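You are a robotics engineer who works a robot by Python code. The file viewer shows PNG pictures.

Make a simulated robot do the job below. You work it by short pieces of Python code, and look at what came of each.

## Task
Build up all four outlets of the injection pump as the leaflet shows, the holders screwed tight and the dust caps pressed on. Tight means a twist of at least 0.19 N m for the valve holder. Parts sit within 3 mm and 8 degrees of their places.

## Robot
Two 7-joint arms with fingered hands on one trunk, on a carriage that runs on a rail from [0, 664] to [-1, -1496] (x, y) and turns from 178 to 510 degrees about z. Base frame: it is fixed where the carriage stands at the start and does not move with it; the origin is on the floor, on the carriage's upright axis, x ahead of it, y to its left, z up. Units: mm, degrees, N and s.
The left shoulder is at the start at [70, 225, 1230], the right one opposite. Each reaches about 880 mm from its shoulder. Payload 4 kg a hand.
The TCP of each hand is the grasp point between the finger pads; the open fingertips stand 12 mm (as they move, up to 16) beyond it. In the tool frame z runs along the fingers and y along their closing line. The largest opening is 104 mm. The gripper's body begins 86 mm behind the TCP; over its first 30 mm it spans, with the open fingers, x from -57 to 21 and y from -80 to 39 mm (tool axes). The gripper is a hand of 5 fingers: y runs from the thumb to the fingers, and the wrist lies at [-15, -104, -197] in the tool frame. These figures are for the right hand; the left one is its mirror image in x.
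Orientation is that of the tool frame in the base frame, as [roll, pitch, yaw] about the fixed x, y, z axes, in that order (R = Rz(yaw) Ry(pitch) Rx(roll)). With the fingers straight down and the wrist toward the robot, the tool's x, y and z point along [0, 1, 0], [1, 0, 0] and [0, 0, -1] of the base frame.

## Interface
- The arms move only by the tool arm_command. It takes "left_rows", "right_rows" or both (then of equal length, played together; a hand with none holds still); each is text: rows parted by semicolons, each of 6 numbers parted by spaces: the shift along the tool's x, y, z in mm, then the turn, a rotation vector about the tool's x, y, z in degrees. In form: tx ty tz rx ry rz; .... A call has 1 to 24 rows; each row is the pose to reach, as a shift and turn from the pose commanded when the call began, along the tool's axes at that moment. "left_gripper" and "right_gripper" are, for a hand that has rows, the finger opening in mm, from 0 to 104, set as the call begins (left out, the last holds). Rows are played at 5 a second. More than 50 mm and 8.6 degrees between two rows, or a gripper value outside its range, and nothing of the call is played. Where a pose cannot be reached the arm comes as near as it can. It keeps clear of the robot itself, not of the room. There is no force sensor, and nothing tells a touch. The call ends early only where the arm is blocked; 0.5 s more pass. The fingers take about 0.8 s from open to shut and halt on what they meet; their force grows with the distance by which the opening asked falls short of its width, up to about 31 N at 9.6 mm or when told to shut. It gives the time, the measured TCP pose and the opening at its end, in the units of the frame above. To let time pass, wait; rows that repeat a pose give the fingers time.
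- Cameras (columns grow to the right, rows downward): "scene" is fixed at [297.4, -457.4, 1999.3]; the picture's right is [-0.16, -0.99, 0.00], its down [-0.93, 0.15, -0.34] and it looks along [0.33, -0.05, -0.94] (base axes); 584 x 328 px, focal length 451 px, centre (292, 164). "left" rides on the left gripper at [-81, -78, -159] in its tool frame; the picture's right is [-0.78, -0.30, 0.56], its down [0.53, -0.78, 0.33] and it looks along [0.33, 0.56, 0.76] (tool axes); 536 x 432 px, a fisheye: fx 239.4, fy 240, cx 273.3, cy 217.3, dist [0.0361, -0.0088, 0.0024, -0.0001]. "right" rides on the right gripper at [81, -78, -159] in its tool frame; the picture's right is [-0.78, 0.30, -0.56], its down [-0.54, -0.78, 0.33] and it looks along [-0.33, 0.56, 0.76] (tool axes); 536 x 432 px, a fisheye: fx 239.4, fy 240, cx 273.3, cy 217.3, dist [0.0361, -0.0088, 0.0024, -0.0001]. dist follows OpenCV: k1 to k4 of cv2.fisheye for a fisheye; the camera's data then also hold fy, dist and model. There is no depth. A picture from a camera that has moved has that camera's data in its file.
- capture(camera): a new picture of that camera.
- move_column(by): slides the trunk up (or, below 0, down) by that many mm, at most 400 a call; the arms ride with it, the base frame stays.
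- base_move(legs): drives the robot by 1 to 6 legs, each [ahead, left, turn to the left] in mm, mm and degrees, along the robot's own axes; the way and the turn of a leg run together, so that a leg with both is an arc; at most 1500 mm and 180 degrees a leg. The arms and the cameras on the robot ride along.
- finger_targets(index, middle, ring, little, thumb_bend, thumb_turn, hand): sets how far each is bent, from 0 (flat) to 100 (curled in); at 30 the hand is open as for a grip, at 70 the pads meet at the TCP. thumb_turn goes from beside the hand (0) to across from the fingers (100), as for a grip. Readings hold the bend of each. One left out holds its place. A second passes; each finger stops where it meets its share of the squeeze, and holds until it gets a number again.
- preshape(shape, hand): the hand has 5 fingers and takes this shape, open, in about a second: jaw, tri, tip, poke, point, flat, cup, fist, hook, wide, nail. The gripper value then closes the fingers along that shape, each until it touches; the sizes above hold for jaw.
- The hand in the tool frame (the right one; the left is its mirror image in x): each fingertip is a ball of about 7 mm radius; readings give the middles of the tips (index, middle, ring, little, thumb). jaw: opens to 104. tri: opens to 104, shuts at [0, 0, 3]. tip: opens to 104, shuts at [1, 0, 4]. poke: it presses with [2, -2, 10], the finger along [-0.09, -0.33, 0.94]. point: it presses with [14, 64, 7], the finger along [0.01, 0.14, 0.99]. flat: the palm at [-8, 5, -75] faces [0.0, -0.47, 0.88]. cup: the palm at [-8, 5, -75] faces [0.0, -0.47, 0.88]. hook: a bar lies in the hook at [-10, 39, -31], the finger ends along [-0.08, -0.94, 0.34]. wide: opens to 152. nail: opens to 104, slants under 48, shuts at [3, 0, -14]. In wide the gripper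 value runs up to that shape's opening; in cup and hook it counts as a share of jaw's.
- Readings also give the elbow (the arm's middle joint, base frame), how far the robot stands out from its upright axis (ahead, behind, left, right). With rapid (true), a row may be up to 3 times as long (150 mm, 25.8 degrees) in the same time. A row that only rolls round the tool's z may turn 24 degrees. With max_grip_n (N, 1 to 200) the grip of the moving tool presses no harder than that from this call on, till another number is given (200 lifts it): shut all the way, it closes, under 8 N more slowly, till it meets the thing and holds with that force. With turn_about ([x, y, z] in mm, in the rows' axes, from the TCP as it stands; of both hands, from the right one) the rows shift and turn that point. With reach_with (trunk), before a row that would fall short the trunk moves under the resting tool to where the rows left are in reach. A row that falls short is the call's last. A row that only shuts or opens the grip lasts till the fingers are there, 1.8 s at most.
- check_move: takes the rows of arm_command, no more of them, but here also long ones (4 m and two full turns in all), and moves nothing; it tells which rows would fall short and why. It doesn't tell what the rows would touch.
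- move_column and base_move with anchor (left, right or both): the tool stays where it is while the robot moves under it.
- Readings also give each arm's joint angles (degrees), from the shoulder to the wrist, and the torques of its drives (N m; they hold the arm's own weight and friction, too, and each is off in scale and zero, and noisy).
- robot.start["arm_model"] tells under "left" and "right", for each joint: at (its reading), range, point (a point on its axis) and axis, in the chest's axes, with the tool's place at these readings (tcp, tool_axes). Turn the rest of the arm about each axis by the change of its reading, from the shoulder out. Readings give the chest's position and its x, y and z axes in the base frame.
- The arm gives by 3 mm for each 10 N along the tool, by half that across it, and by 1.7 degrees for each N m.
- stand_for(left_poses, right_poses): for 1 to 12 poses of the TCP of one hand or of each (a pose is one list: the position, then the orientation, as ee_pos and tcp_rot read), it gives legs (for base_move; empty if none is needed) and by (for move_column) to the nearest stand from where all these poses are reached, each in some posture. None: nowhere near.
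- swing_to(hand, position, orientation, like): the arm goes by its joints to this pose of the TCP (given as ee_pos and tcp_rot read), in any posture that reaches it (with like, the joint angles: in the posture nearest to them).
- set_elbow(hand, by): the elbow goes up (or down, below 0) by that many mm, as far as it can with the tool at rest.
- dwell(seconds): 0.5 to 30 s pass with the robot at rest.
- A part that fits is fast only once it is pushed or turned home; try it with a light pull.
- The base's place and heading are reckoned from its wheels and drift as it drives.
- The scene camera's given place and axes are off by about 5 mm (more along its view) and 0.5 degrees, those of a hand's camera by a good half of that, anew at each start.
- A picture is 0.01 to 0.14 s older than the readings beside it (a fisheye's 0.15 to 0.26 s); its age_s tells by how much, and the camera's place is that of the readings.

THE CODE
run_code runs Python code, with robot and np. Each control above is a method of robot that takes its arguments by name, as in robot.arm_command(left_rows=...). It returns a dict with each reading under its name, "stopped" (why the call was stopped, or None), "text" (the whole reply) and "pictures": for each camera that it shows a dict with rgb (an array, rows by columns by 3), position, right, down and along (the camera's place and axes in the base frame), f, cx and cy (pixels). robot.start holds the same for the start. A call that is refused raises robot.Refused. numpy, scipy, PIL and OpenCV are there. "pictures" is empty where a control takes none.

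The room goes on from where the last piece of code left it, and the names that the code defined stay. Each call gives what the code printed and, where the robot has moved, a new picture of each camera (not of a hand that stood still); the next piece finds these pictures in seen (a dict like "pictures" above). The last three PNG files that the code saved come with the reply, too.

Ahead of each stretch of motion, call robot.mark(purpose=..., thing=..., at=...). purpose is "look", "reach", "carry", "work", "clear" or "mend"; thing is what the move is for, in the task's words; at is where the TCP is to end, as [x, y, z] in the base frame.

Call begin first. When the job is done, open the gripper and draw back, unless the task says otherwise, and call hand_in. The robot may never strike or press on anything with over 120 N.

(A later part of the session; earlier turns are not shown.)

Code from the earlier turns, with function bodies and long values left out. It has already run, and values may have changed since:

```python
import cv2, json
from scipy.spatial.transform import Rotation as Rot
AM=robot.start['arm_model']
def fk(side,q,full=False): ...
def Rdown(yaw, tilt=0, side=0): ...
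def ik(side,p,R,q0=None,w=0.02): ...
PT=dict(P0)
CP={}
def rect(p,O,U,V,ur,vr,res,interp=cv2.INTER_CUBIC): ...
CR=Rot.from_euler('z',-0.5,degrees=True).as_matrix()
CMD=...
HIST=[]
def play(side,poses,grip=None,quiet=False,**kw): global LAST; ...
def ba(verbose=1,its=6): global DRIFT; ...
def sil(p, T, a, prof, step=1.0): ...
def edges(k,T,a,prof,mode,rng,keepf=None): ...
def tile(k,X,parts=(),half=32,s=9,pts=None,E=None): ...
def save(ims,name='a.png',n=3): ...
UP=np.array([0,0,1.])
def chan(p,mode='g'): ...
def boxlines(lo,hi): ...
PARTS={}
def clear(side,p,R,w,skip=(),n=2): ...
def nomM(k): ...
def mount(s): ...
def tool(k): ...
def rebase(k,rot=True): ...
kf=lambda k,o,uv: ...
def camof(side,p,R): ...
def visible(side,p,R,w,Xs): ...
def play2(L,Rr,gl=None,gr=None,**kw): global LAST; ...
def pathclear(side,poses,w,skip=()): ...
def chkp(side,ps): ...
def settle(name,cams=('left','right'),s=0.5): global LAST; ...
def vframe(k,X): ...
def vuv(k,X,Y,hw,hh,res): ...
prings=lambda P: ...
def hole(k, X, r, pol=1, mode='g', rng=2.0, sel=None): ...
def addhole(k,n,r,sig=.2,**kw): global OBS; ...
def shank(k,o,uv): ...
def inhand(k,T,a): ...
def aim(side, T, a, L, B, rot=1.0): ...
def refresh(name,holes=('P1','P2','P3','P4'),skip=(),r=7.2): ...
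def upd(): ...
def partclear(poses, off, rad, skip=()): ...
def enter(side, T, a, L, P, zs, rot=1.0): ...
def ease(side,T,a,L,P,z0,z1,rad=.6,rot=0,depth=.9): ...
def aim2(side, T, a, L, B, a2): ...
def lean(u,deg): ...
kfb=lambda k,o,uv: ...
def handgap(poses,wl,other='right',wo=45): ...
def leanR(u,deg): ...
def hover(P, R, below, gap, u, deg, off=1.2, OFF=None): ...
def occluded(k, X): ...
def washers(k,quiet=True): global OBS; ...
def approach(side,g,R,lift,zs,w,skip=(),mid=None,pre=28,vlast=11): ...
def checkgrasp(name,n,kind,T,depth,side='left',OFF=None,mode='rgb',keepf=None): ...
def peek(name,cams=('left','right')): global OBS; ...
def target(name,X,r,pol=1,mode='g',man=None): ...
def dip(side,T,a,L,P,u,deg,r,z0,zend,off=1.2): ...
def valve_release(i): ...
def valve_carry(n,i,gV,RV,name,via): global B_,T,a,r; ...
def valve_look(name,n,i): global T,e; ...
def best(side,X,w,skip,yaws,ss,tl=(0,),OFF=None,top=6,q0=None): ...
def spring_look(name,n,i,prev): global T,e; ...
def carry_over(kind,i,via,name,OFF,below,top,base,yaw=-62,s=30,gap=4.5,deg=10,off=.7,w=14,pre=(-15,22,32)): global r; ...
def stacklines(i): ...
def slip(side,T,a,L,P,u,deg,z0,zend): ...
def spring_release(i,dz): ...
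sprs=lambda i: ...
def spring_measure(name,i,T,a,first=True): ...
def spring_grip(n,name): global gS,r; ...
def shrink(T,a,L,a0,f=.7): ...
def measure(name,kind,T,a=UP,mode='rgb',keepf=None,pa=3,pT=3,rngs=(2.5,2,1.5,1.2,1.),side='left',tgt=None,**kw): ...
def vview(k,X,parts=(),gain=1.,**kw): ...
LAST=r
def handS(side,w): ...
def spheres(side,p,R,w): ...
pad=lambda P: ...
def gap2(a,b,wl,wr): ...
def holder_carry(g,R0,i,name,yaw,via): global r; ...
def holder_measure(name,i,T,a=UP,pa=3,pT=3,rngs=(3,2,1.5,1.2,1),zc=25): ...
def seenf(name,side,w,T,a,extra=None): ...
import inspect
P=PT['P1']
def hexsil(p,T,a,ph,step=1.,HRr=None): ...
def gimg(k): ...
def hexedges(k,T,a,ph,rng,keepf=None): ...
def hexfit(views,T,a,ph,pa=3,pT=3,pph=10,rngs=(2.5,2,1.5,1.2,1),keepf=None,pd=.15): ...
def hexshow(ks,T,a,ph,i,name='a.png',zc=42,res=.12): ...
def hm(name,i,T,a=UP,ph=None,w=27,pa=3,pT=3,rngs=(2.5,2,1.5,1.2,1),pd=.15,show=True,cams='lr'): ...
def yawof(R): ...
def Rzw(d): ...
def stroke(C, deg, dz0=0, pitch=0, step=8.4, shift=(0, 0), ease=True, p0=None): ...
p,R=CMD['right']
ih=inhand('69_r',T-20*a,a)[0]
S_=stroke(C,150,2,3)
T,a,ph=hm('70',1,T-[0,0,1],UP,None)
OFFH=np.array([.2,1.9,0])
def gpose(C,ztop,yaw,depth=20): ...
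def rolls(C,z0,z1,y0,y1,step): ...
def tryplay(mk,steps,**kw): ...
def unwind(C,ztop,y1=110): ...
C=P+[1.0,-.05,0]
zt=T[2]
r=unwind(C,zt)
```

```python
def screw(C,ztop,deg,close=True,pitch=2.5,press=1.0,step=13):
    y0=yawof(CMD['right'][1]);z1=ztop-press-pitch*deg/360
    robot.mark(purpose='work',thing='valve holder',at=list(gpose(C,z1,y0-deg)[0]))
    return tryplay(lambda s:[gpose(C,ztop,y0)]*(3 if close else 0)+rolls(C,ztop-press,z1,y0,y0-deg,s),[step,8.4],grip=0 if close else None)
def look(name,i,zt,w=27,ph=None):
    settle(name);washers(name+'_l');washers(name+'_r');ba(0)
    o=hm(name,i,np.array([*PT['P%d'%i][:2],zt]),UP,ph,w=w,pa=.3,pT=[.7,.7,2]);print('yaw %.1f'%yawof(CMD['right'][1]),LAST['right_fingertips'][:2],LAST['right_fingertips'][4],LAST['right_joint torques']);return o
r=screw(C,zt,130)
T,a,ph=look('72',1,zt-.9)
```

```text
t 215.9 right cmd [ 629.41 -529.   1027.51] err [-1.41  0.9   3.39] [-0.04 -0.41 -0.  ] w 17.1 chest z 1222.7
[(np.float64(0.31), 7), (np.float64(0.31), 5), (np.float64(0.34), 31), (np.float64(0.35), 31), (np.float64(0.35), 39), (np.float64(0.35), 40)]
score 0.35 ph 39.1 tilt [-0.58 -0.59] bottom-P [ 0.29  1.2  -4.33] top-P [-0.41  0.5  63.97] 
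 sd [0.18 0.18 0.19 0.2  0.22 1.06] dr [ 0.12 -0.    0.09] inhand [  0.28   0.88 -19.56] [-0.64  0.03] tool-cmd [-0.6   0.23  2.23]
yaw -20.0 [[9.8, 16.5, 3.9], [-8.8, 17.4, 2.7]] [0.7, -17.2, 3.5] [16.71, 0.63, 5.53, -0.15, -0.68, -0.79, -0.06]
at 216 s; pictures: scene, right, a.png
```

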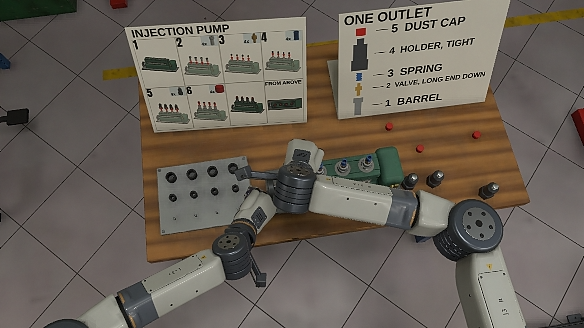

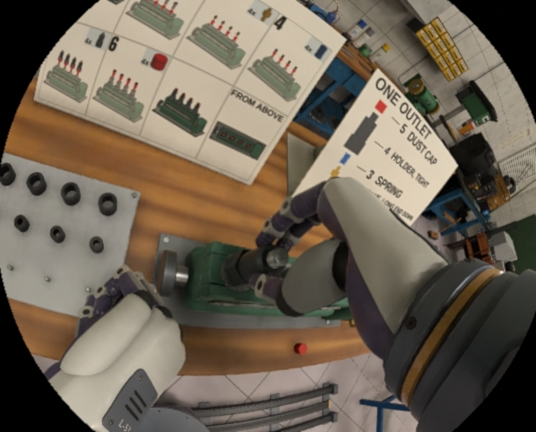

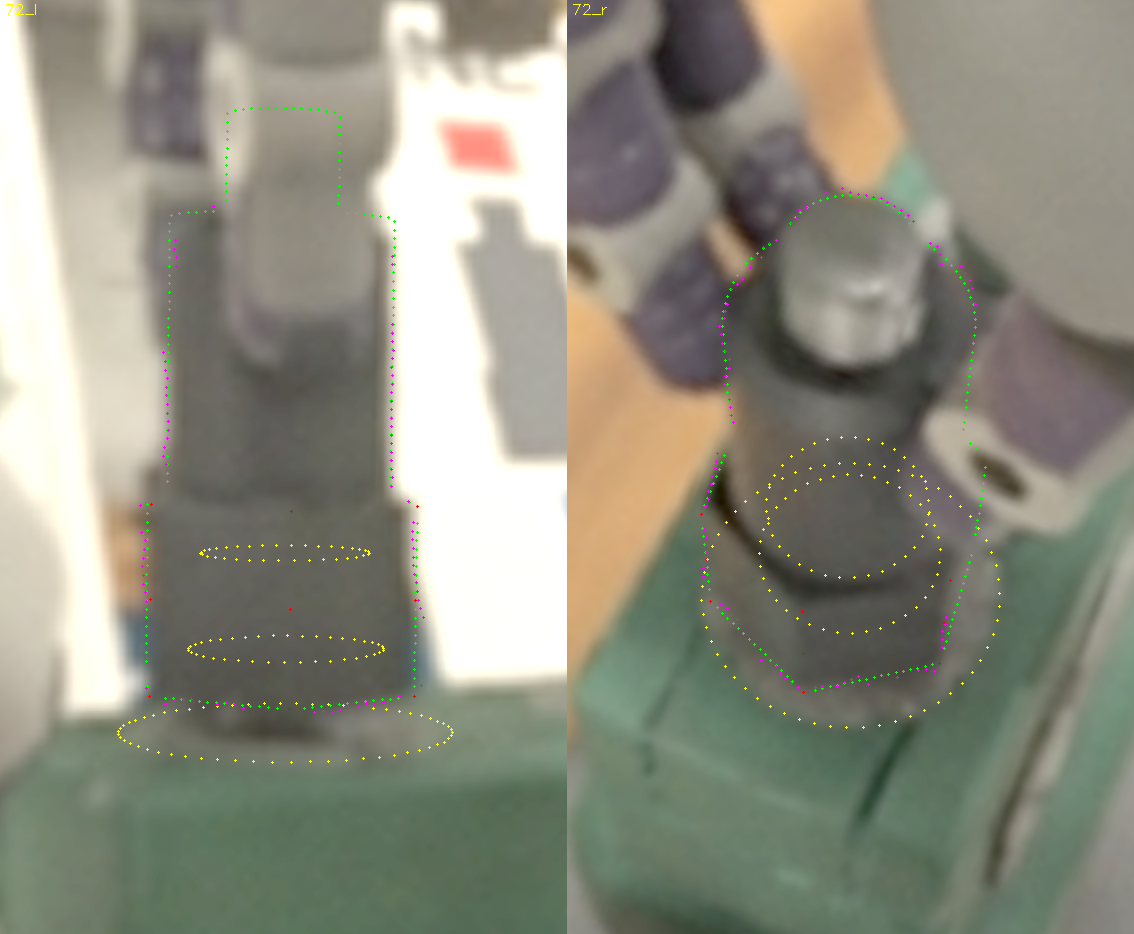

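```python
def side_cmp(ks,i,name='a.png',zc=20,hw=26,hh=44,res=.14,n=4):
    ims=[]
    for k in ks:
        X=PT['P%d'%i]+[0,0,zc];d,U,V=vframe(k,X);im=rect(CP[k],X,U,V,(-hw,hw),(-hh,hh),res).astype(float)
        im=np.clip((im/255)**.6*255*1.35-30,0,255).astype(np.uint8).copy()
        for z in range(-10,66,5):
            for s in(-22,22):
                q=vuv(k,X,PT['P%d'%i]+U*s+[0,0,z],hw,hh,res);cv2.circle(im,(int(round(q[0])),int(round(q[1]))),1+(z%10==0),(255,0,0),-1)
        cv2.putText(im,k,(4,14),0,.5,(255,255,0));ims.append(im)
    save(ims,name,n)
side_cmp(['69_l','70_l','71_l','72_l'],1)
side_cmp(['69_l','70_l','71_l','72_l'],1,'b.png',zc=0,hw=24,hh=22,res=.07,n=2)
```

```text
at 216 s; pictures: a.png, b.png
```

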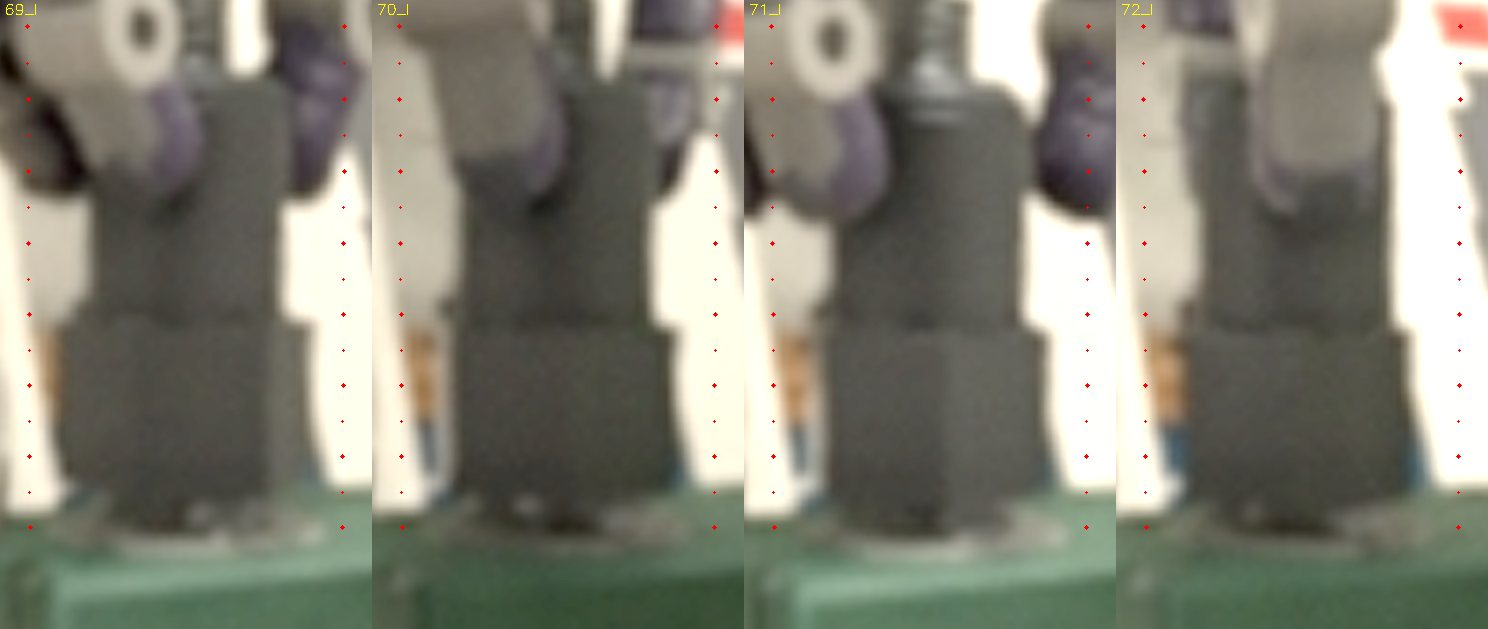

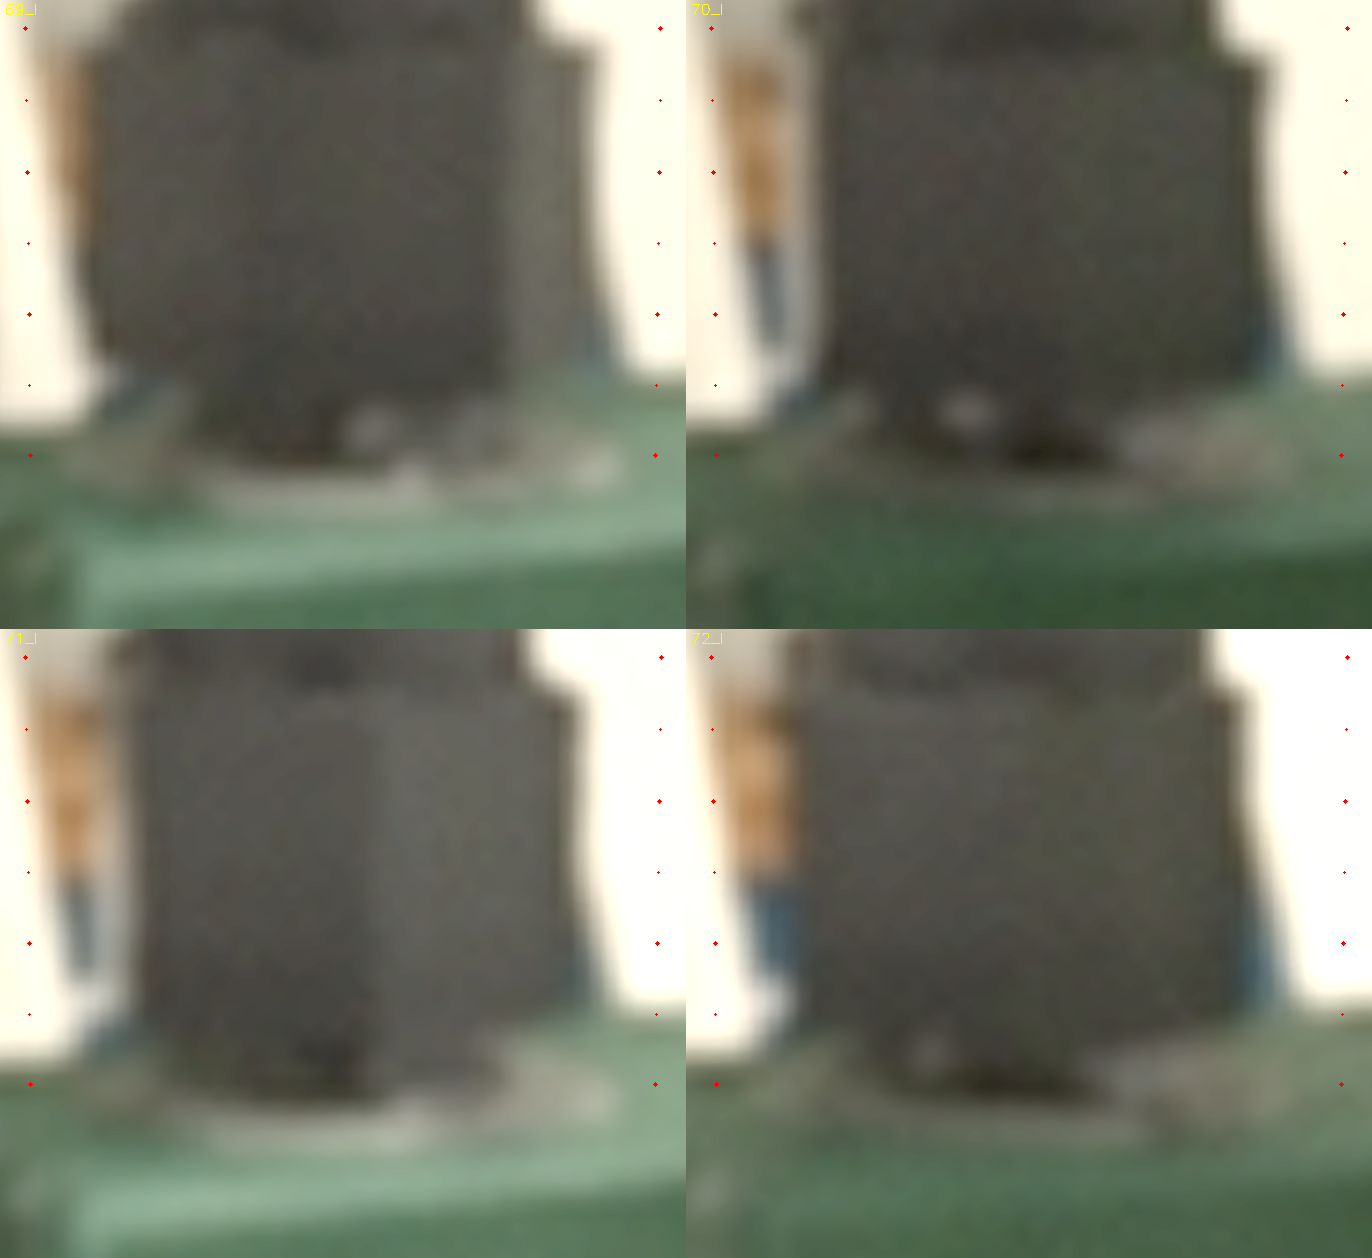

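```python
zt=T[2]
r=screw(C,zt-.3,45,close=False,pitch=1.6,press=.5,step=10)
T,a,ph=look('73',1,zt-.3);side_cmp(['69_l','70_l','72_l','73_l'],1,'b.png',zc=0,hw=24,hh=22,res=.07,n=2)
```

```text
t 217.8 right cmd [ 630.28 -527.82 1028.3 ] err [-0.38 -1.88  1.3 ] [-0.09 -0.04 -0.1 ] w 16.6 chest z 1236.1
[(np.float64(0.39), 50), (np.float64(0.35), 6), (np.float64(0.34), 7), (np.float64(0.34), 7), (np.float64(0.4), 50), (np.float64(0.4), 50)]
score 0.40 ph 50.0 tilt [-0.06 -0.2 ] bottom-P [ 0.08  0.79 -4.66] top-P [ 0.01  0.55 63.64] 
 sd [0.13 0.16 0.12 0.19 0.18 1.24] dr [ 0.13 -0.07  0.1 ] inhand [ -0.06   0.72 -19.35] [-0.23  0.2 ] tool-cmd [-0.55 -0.14  1.42]
yaw -65.0 [[9.2, 17.7, 4.3], [-8.8, 17.4, 2.7]] [-1.2, -17.7, 2.5] [16.89, -0.3, 4.42, 0.37, -0.31, -0.58, 0.01]
at 218 s; pictures: scene, right, a.png, b.png
```

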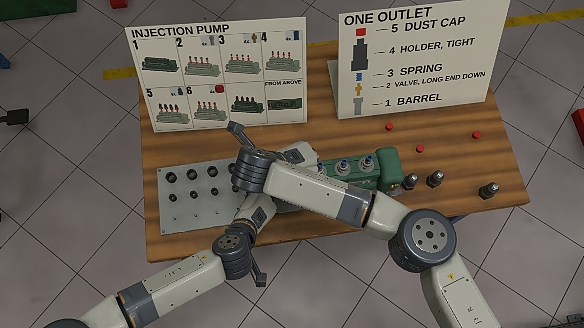

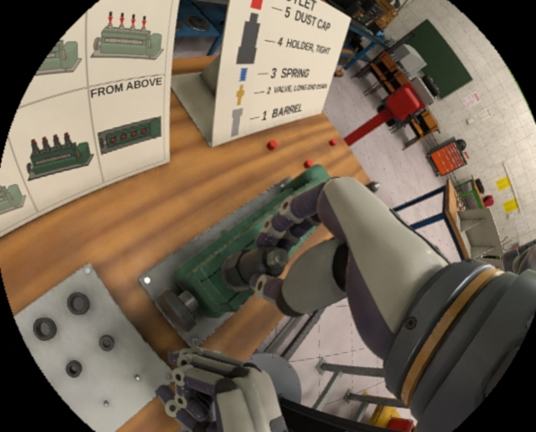

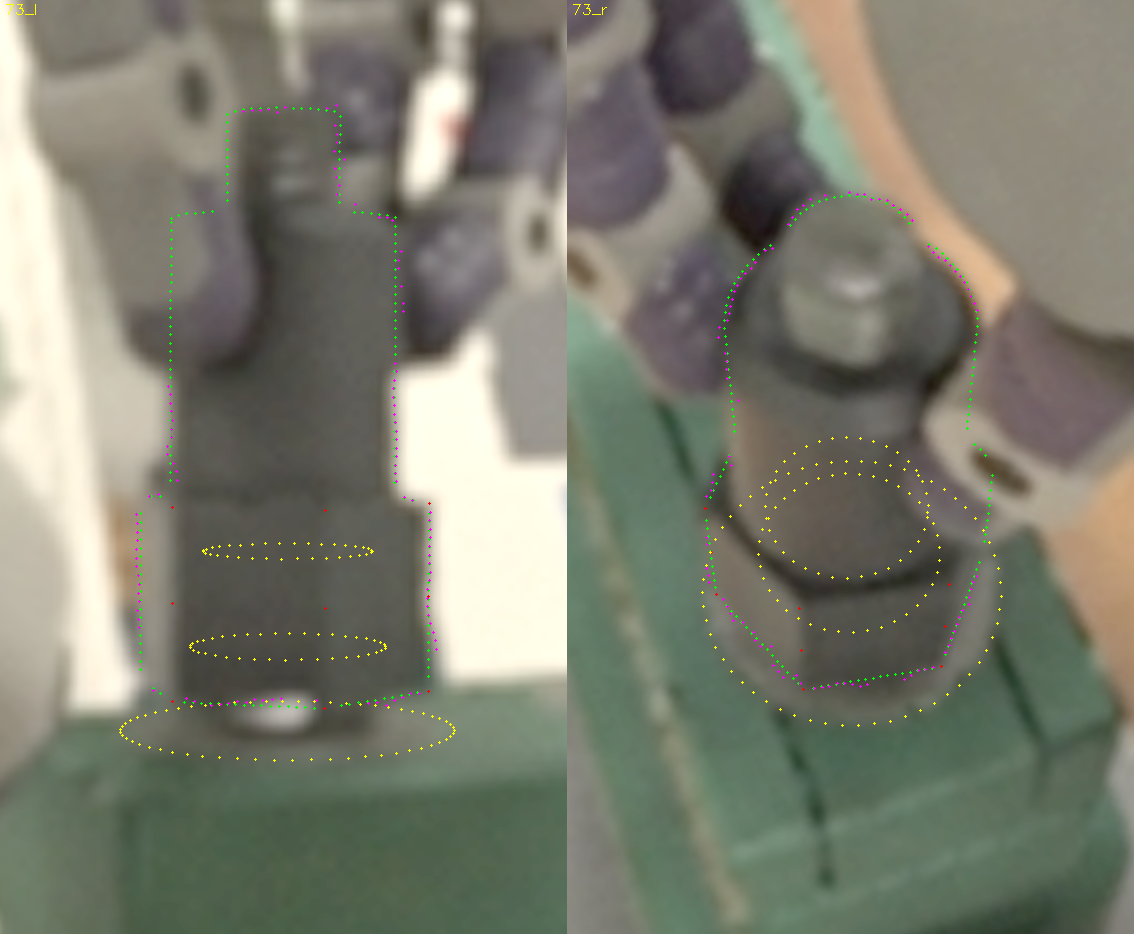

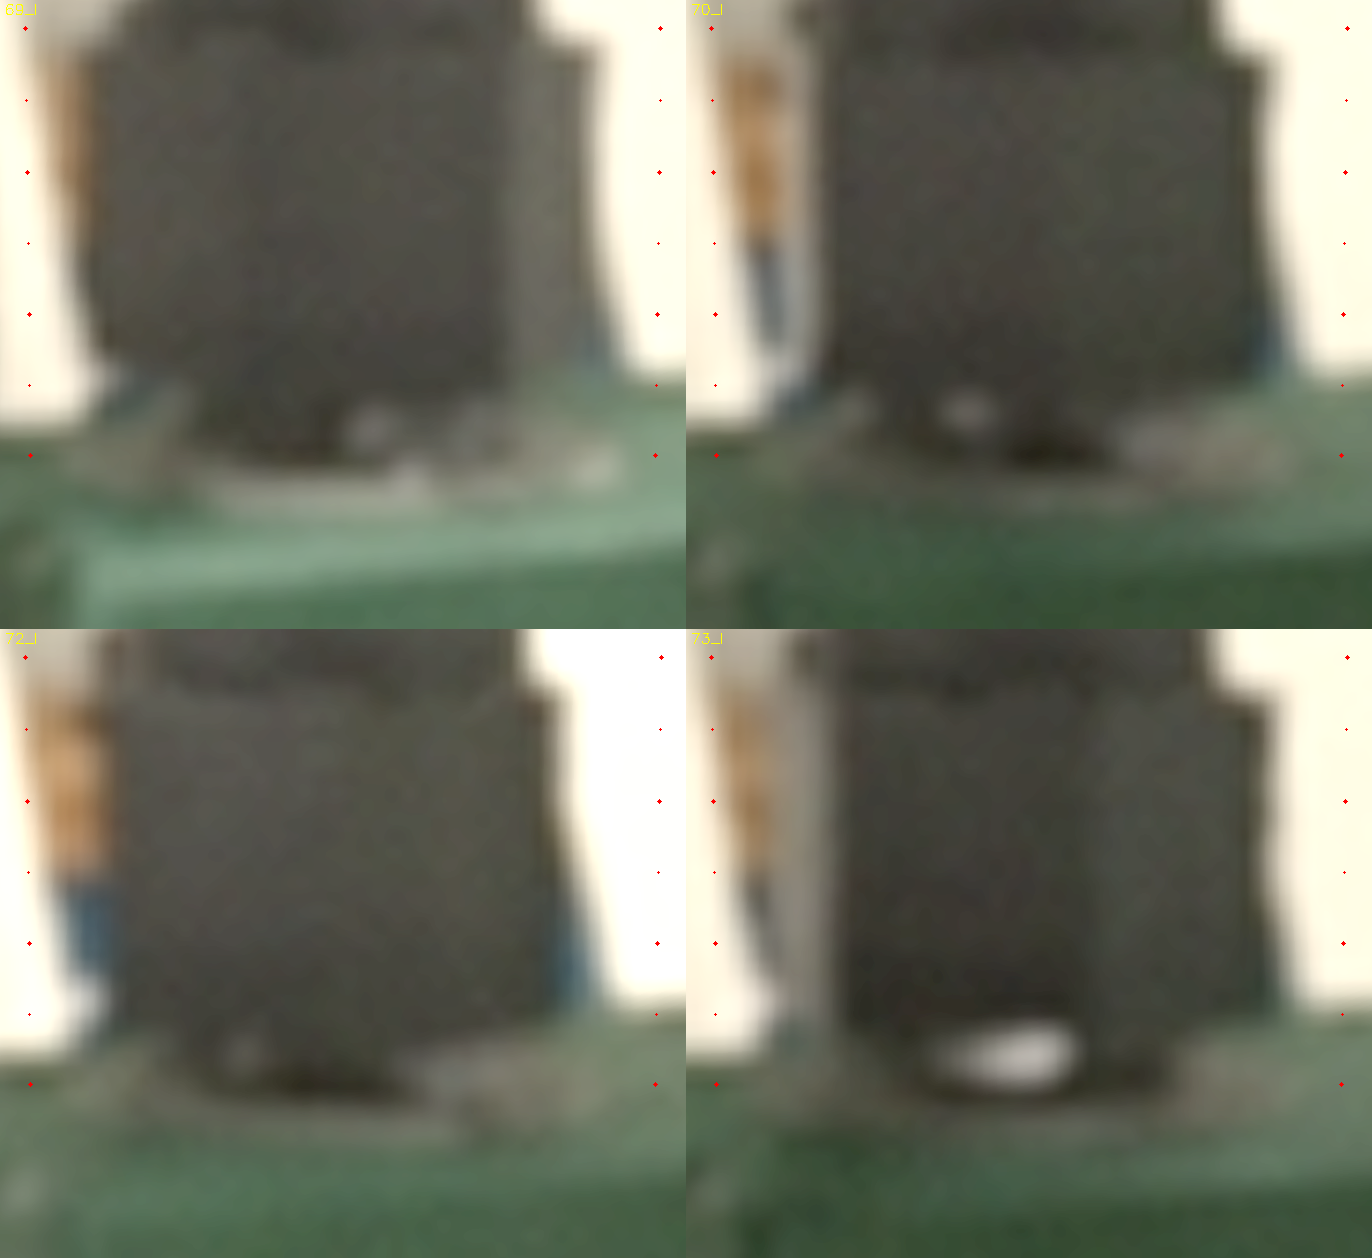

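```python
zt=T[2];C=P+[.7,0,0]
r=unwind(C,zt);r=screw(C,zt,175,pitch=1.6,press=0)
T,a,ph=look('74',1,zt-.8);side_cmp(['69_l','72_l','73_l','74_l'],1,'b.png',zc=0,hw=24,hh=22,res=.07,n=2)
```

```text
t 221.8 right cmd [ 631.8  -531.13 1029.07] err [-1.6  -0.77  0.73] [ 0.09  0.35 -0.  ] w 41.9 chest z 1237.9
t 226.9 right cmd [ 629.98 -527.77 1028.29] err [-2.88 -3.13  0.41] [-0.36  0.05  0.  ] w 15.2 chest z 1235.6
[(np.float64(0.28), 12), (np.float64(0.27), 17), (np.float64(0.29), 19), (np.float64(0.31), 28), (np.float64(0.39), 38), (np.float64(0.39), 38)]
score 0.39 ph 38.3 tilt [ 0.04 -0.12] bottom-P [-0.06  0.79 -4.62] top-P [-0.01  0.65 63.68] 
 sd [0.13 0.16 0.14 0.19 0.18 0.87] dr [0.16 0.03 0.11] inhand [  2.28  -0.57 -20.96] [-0.02  0.49] tool-cmd [-1.89 -2.32 -0.11]
yaw -65.0 [[12.2, 15.3, 4.1], [-10.2, 15.0, 2.5]] [-9.9, -14.6, 1.8] [19.91, -0.13, 5.8, -0.09, -1.19, 0.03, 0.23]
at 227 s; pictures: scene, a.png, b.png
```

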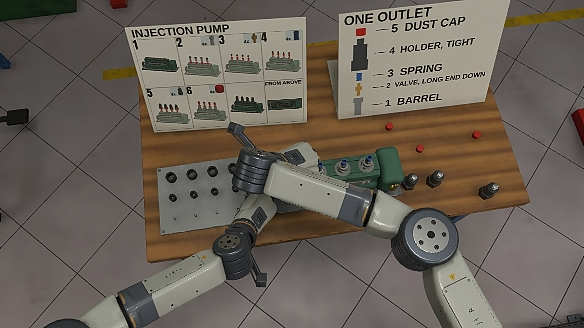

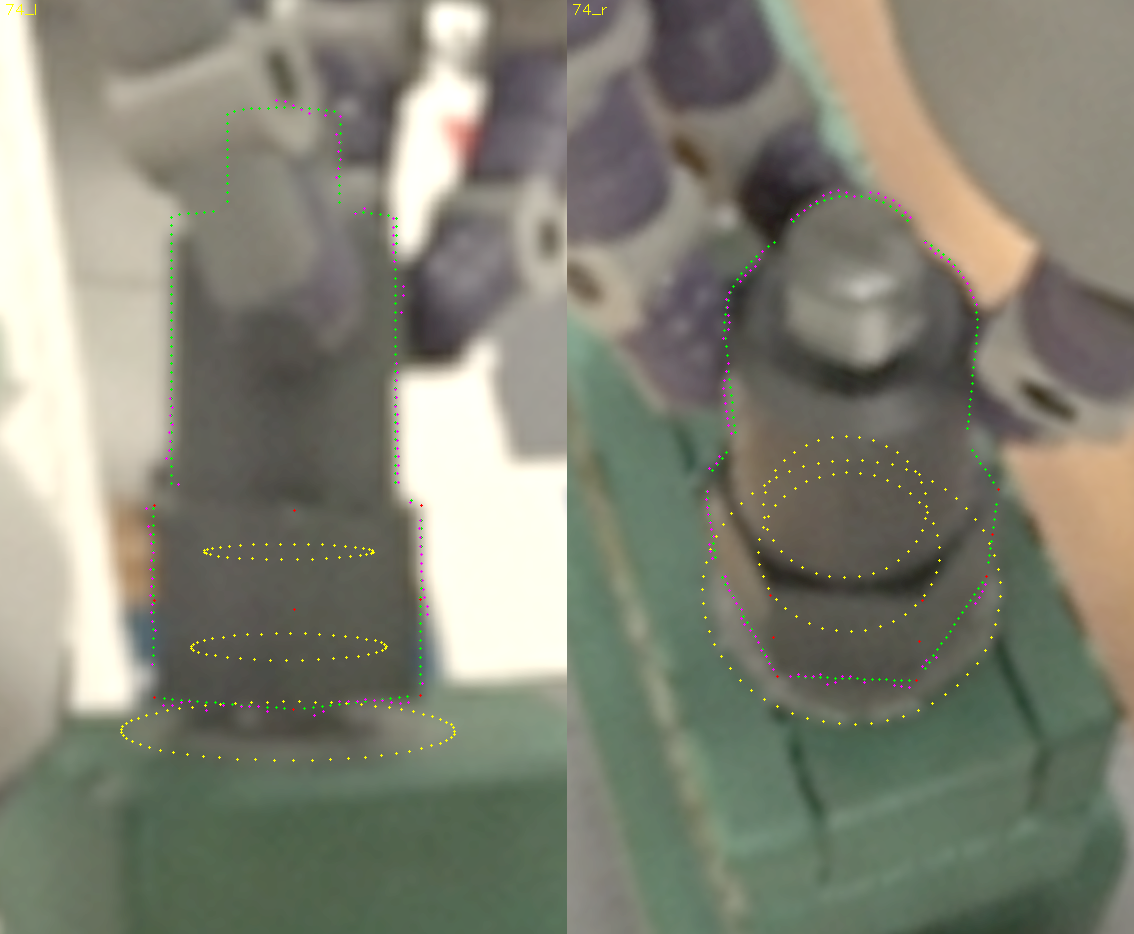

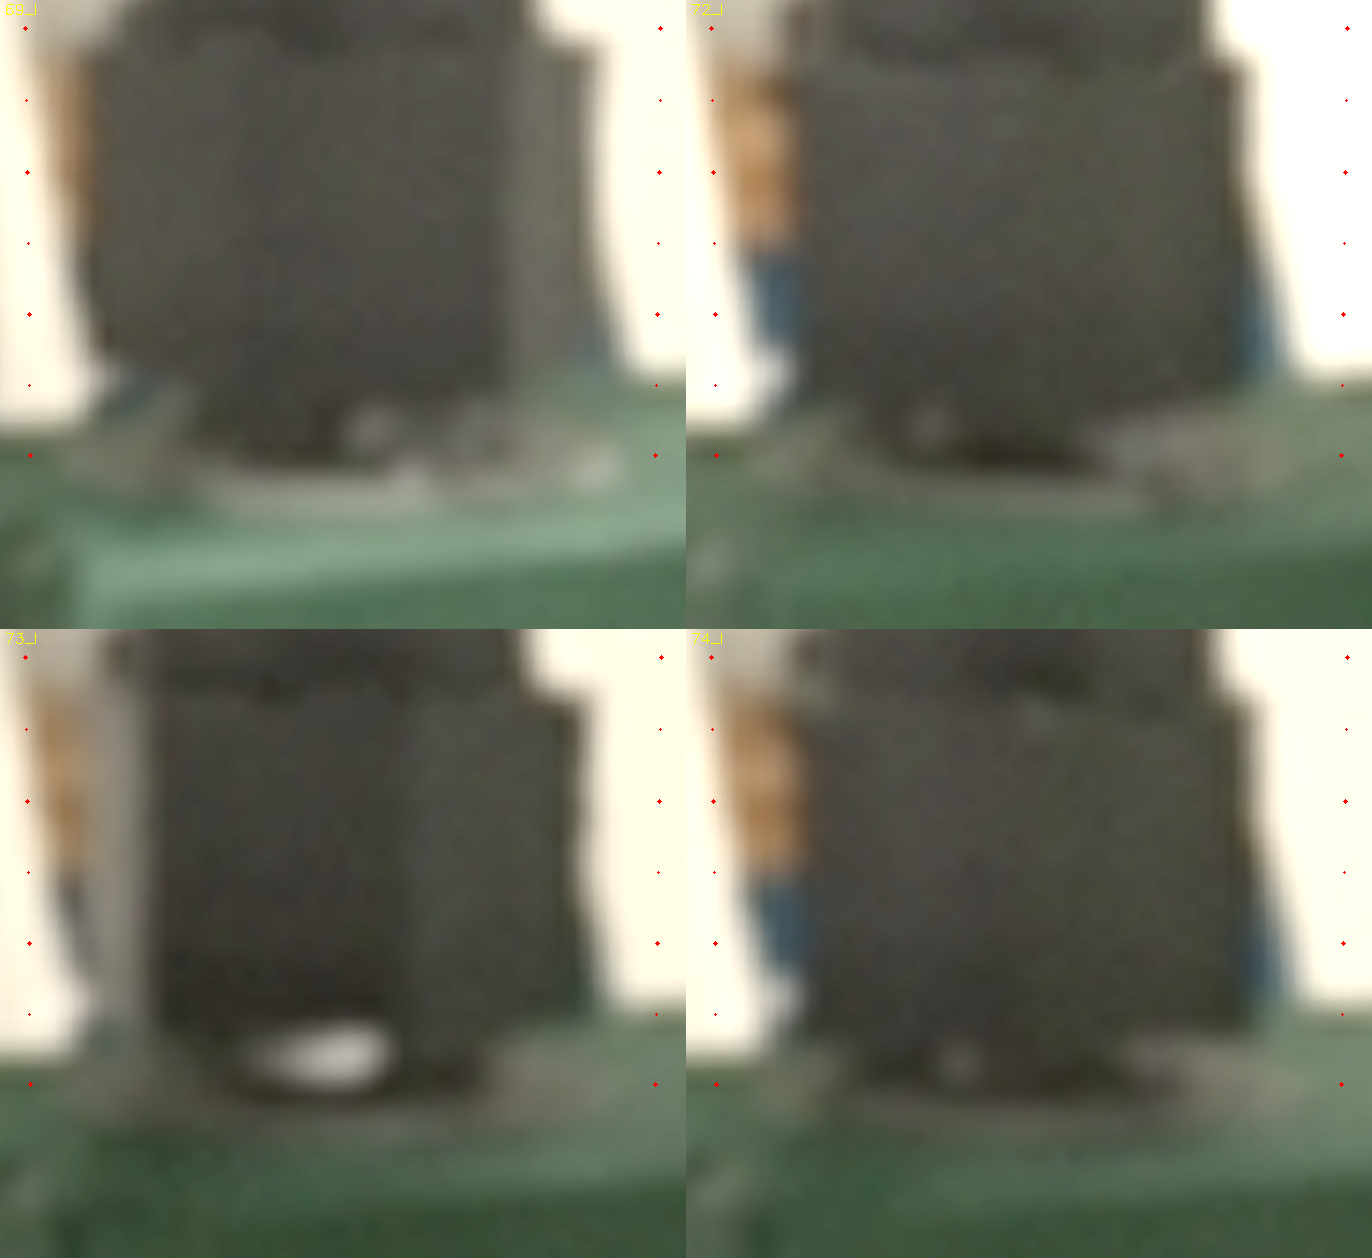

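```python
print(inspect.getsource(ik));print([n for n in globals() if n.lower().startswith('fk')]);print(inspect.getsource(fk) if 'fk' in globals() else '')
print(robot.start['arm_model']['right'])
for h in HIST[-8:]:print(h[2]['time'],np.round(h[1][0],1),round(yawof(h[1][1])),h[2]['right_joint torques'],h[2]['right_joint angles'],h[2]['right_tcp_rot'])
```

```text
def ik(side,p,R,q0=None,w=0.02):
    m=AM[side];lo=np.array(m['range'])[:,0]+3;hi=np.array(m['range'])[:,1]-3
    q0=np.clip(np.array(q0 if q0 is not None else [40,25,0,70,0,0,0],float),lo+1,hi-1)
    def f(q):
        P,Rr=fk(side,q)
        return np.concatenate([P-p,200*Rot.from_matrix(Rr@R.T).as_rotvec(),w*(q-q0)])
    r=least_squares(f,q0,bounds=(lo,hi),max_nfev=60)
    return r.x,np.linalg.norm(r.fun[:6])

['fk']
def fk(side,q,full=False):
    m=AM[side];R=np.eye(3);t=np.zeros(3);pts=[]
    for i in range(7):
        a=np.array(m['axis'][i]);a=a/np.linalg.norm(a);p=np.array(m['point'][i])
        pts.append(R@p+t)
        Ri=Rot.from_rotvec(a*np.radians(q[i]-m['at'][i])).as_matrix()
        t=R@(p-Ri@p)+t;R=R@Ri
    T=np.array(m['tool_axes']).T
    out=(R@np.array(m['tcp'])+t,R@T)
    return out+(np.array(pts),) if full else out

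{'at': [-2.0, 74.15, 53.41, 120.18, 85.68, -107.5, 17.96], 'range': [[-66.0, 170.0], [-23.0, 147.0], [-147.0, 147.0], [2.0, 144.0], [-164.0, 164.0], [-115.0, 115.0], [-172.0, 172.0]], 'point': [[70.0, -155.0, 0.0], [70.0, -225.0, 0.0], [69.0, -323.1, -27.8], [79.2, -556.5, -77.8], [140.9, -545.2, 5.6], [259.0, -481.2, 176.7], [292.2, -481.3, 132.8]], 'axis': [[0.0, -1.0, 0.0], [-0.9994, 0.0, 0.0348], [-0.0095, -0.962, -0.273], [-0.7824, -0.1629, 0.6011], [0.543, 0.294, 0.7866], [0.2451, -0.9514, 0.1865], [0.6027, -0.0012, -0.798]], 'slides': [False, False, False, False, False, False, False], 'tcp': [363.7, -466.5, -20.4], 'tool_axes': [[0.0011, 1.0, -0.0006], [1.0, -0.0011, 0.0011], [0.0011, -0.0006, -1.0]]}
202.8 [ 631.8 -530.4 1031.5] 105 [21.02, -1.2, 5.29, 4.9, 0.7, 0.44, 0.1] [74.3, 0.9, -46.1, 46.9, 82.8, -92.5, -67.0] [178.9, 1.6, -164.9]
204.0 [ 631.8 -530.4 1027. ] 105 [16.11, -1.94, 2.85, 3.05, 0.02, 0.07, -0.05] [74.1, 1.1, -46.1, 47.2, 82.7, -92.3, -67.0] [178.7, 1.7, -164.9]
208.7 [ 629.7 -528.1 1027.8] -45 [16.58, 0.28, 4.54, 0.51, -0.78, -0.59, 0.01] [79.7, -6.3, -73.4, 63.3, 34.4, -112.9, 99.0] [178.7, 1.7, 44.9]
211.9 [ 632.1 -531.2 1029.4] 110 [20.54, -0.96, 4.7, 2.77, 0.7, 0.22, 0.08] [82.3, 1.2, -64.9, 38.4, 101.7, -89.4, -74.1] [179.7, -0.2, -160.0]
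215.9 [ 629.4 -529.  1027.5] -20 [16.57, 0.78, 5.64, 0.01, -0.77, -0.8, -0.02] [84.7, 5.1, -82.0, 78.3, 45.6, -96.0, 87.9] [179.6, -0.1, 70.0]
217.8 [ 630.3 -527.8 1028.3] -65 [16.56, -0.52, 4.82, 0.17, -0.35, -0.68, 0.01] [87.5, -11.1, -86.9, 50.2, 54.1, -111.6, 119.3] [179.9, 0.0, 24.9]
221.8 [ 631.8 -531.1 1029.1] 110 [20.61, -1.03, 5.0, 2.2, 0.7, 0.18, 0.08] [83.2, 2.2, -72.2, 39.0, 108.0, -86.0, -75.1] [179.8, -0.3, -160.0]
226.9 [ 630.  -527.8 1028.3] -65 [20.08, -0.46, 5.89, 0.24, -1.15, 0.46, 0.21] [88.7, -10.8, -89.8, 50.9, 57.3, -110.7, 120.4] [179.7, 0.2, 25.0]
at 227 s; pictures: none, as the robot has not moved
```

```python
def jac(side,q,off=(0,2,3)):
    q=np.array(q,float);p0,R0=fk(side,q);p0=p0+R0@off;J=np.zeros((6,7))
    for i in range(7):
        q2=q.copy();q2[i]+=.01;p,R=fk(side,q2);p=p+R@off
        J[:3,i]=(p-p0)/1000/np.radians(.01);J[3:,i]=Rot.from_matrix(R@R0.T).as_rotvec()/np.radians(.01)
    return J
SIGT=np.array([.6,.6,.4,.4,.12,.12,.04])
def wrench(r1,r0,side='right'):
    J=jac(side,r1[side+'_joint angles']);d=np.array(r1[side+'_joint torques'])-r0[side+'_joint torques']
    pr=np.array([20,20,20,.25,.25,2]);A_=np.vstack([J.T/SIGT[:,None],np.diag(1/pr)]);w=np.linalg.lstsq(A_,np.r_[d/SIGT,np.zeros(6)],rcond=None)[0]
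    print('force',np.round(w[:3],1),'moment',np.round(w[3:],2),'sd',np.round(np.sqrt(np.diag(np.linalg.inv(A_.T@A_))),2),'res',np.round(J.T@w-d,2));return w
wrench(HIST[-1][2],HIST[-3][2]);wrench(LAST,HIST[-3][2]);wrench(HIST[-7][2],HIST[-8][2])
```

```text
force [4.9 2.9 3.9] moment [0.16 0.05 0.06] sd [1.07 1.   0.93 0.2  0.2  0.14] res [-0.33 -0.5   0.11 -0.19 -0.05 -0.03 -0.  ]
force [4.1 1.8 4.3] moment [ 0.11  0.05 -0.03] sd [1.07 1.   0.93 0.2  0.2  0.14] res [-0.16 -0.3   0.   -0.07 -0.03 -0.01 -0.  ]
force [-0.2  1.4 -9. ] moment [-0.06  0.06  0.16] sd [1.23 0.85 0.83 0.18 0.23 0.14] res [-0.23  0.38 -0.04  0.32  0.01  0.02  0.  ]
at 227 s; pictures: none, as the robot has not moved
```

```python
x=robot.capture(camera='scene');print([k for k in x if k!='pictures']);print(x['text'][:1500])
for j in range(6):
    x=robot.capture(camera='scene');print(x.get('time'),x.get('right_joint torques'),x.get('right_fingertips'))
```

```text
['stopped', 'text', 'taken']
taken
None None None
None None None
None None None
None None None
None None None
None None None
at 227 s; pictures: none, as the robot has not moved
```

```python
for j in range(6):
    x=robot.check_move(right_rows='0 0 0 0 0 0')
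    if j==0:print(x['text'])
    print(x.get('time'),x.get('right_joint torques'),x.get('right_fingertips'))
```

```text
every row is in reach
right fingertips at the last pose, as now bent (base frame): [[646.0, -537.0, 1025.0], [626.0, -547.0, 1026.0], [605.0, -536.0, 1095.0], [593.0, -540.0, 1100.0], [614.0, -519.0, 1028.0]]
None None None
None None None
None None None
None None None
None None None
None None None
at 227 s; pictures: scene
```

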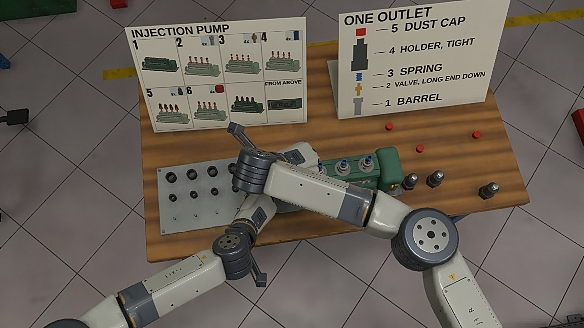

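```python
D_=[(h[2]['time'],np.array(h[2]['right_joint angles']),np.array(h[2]['right_joint torques']),h[0]) for h in HIST if 'right_joint torques' in h[2]]
print(len(D_));
import collections
G=collections.defaultdict(list)
for t,q,tq,s in D_:G[tuple(np.round(q/1.5).astype(int))].append(tq)
dev=np.vstack([(np.array(v)-np.mean(v,0))*np.sqrt(len(v)/(len(v)-1)) for v in G.values() if len(v)>2]);print(len(G),len(dev),dev.std(0))
def links(side,q):
    m=AM[side];R=np.eye(3);t=np.zeros(3);out=[]
    for i in range(7):
        a_=np.array(m['axis'][i]);a_=a_/np.linalg.norm(a_);p=np.array(m['point'][i]);ax=R@a_;pt=R@p+t
        Ri=Rot.from_rotvec(a_*np.radians(q[i]-m['at'][i])).as_matrix();t=R@(p-Ri@p)+t;R=R@Ri;out.append((ax,pt/1000,R))
    return out
def greg(q):
    L=links('right',q);Y=np.zeros((7,28))
    for i in range(7):
        h=np.cross(UP,L[i][0])
        for j in range(i,7):Y[i,4*j]=h@(L[j][1]-L[i][1]);Y[i,4*j+1:4*j+4]=h@L[j][2]
    return Y
U_=[d for d in D_ if d[0]<201.5 or abs(d[0]-211.9)<.1 or abs(d[0]-221.8)<.1]
for i in range(7):
    Y=np.array([np.r_[greg(d[1])[i],1] for d in U_]);y=np.array([d[2][i] for d in U_]);th=np.linalg.solve(Y.T@Y+1e-4*np.eye(29),Y.T@y);e=y-Y@th;print(i+1,np.round(e.std(),3),np.round(e[-10:],2),np.round(np.r_[greg(np.array(LAST['right_joint angles']))[i],1]@th,2))
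print(LAST['right_joint torques'])
```

```text
103
17 90 [0.17 0.24 0.12 0.13 0.02 0.02 0.02]
1 0.168 [ 0.01 -0.08  0.24 -0.32  0.32 -0.02  0.03 -0.   -0.05  0.04] 3.89
2 0.221 [ 0.07  0.1   0.14 -0.07  0.06 -0.2   0.23 -0.15  0.17 -0.05] -0.28
3 0.112 [-0.02  0.18 -0.16  0.03 -0.04  0.03  0.03 -0.01 -0.1   0.06] 1.86
4 0.123 [-0.12 -0.02 -0.04 -0.01 -0.02 -0.15  0.12  0.06 -0.06  0.06] 0.14
5 0.025 [ 0.03 -0.02  0.01 -0.07  0.07 -0.07  0.07  0.04 -0.03 -0.  ] -4.53
6 0.02 [ 0.   -0.01  0.01  0.02 -0.02  0.05 -0.04 -0.03  0.02 -0.  ] -1.26
7 0.02 [ 0.03 -0.01 -0.01 -0.01  0.02 -0.03  0.04  0.02  0.02  0.02] 0.06
[19.91, -0.13, 5.8, -0.09, -1.19, 0.03, 0.23]
at 227 s; pictures: none, as the robot has not moved
```

```python
def twist(r1,r0,side='right',pm=.06):
    q=r1[side+'_joint angles'];J=jac(side,q);d=np.array(r1[side+'_joint torques'])-r0[side+'_joint torques']
    if r0.get('_q') is not None:pass
    S_=np.array([.35,.4,.22,.22,.07,.07,.03]);pr=np.array([20,20,20,pm,pm,2]);A_=np.vstack([J.T/S_[:,None],np.diag(1/pr)]);w=np.linalg.lstsq(A_,np.r_[d/S_,np.zeros(6)],rcond=None)[0]
    R=CR@fk(side,q)[1];R0=fk(side,q)[1];sd=np.sqrt(np.diag(np.linalg.inv(A_.T@A_)))
    print('F tool',np.round(R0.T@w[:3],1),'M',np.round(w[3:5],2),'cw twist %.2f +- %.2f'%(-w[5],sd[5]),'d',np.round(d,2),'res',np.round(J.T@w-d,2));return -w[5]
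r74=LAST;zt=T[2]
robot.mark(purpose='reach',thing='valve holder',at=list(gpose(C,zt,30)[0]))
r0=play('right',[CMD['right']]*2,grip=42);print(r0['right_fingertips'],r0['right_tcp_rot']);twist(r74,r0);twist(HIST[-2][2],r0)
r1=play('right',rolls(C,zt,zt,-65,30,21));print(r1['right_fingertips'],r1['right_joint torques'])
T,a,ph=look('75',1,zt,w=42);rb=LAST
```

```text
t 229.0 right cmd [ 629.98 -527.77 1028.29] err [-1.68 -1.13  0.51] [-0.09 -0.04  0.2 ] w 43.3 chest z 1236.8
[[9.1, 28.1, 4.1], [-7.5, 29.2, 4.0], [-24.8, -6.5, -57.1], [-38.0, -7.3, -64.5], [-1.2, -28.4, 2.6]] [179.9, 0.0, 25.2]
F tool [ 3.1  0.2 -2.3] M [0.01 0.01] cw twist 0.08 +- 0.05 d [ 1.88  0.34  0.62 -0.36 -0.59  0.45  0.19] res [ 0.01 -0.18 -0.11  0.05 -0.01 -0.01  0.  ]
F tool [ 4.5 -0.7 -2. ] M [0.02 0.01] cw twist 0.00 +- 0.05 d [ 2.05  0.01  0.71 -0.03 -0.55  0.88  0.17] res [-0.18 -0.46 -0.01 -0.05 -0.04 -0.02  0.  ]
t 230.7 right cmd [ 629.42 -530.53 1029.14] err [-2.42 -0.77  1.16] [0. 0. 0.] w 43.3 chest z 1237.3
[[9.1, 28.1, 4.1], [-7.5, 29.2, 4.0], [-24.3, -7.0, -54.5], [-36.3, -8.6, -62.0], [-1.2, -28.4, 2.6]] [17.77, -0.06, 8.3, -0.07, -0.5, 0.57, 0.14]
[(np.float64(0.33), 8), (np.float64(0.32), 16), (np.float64(0.4), 32), (np.float64(0.4), 32), (np.float64(0.4), 42), (np.float64(0.39), 42)]
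score 0.40 ph 31.9 tilt [0.28 0.13] bottom-P [-0.04  0.45 -5.57] top-P [ 0.3   0.6  62.73] 
 sd [0.18 0.1  0.12 0.14 0.2  0.85] dr [-0.25 -0.11  0.14] inhand [  1.77   3.02 -18.49] [-0.1   0.36] tool-cmd [-1.02 -1.04  0.64]
yaw 30.0 [[9.1, 28.1, 4.1], [-7.5, 29.2, 4.0]] [-1.2, -28.4, 2.6] [17.86, -0.75, 8.23, 0.0, -0.4, 0.5, 0.1]
at 231 s; pictures: scene, right, a.png
```

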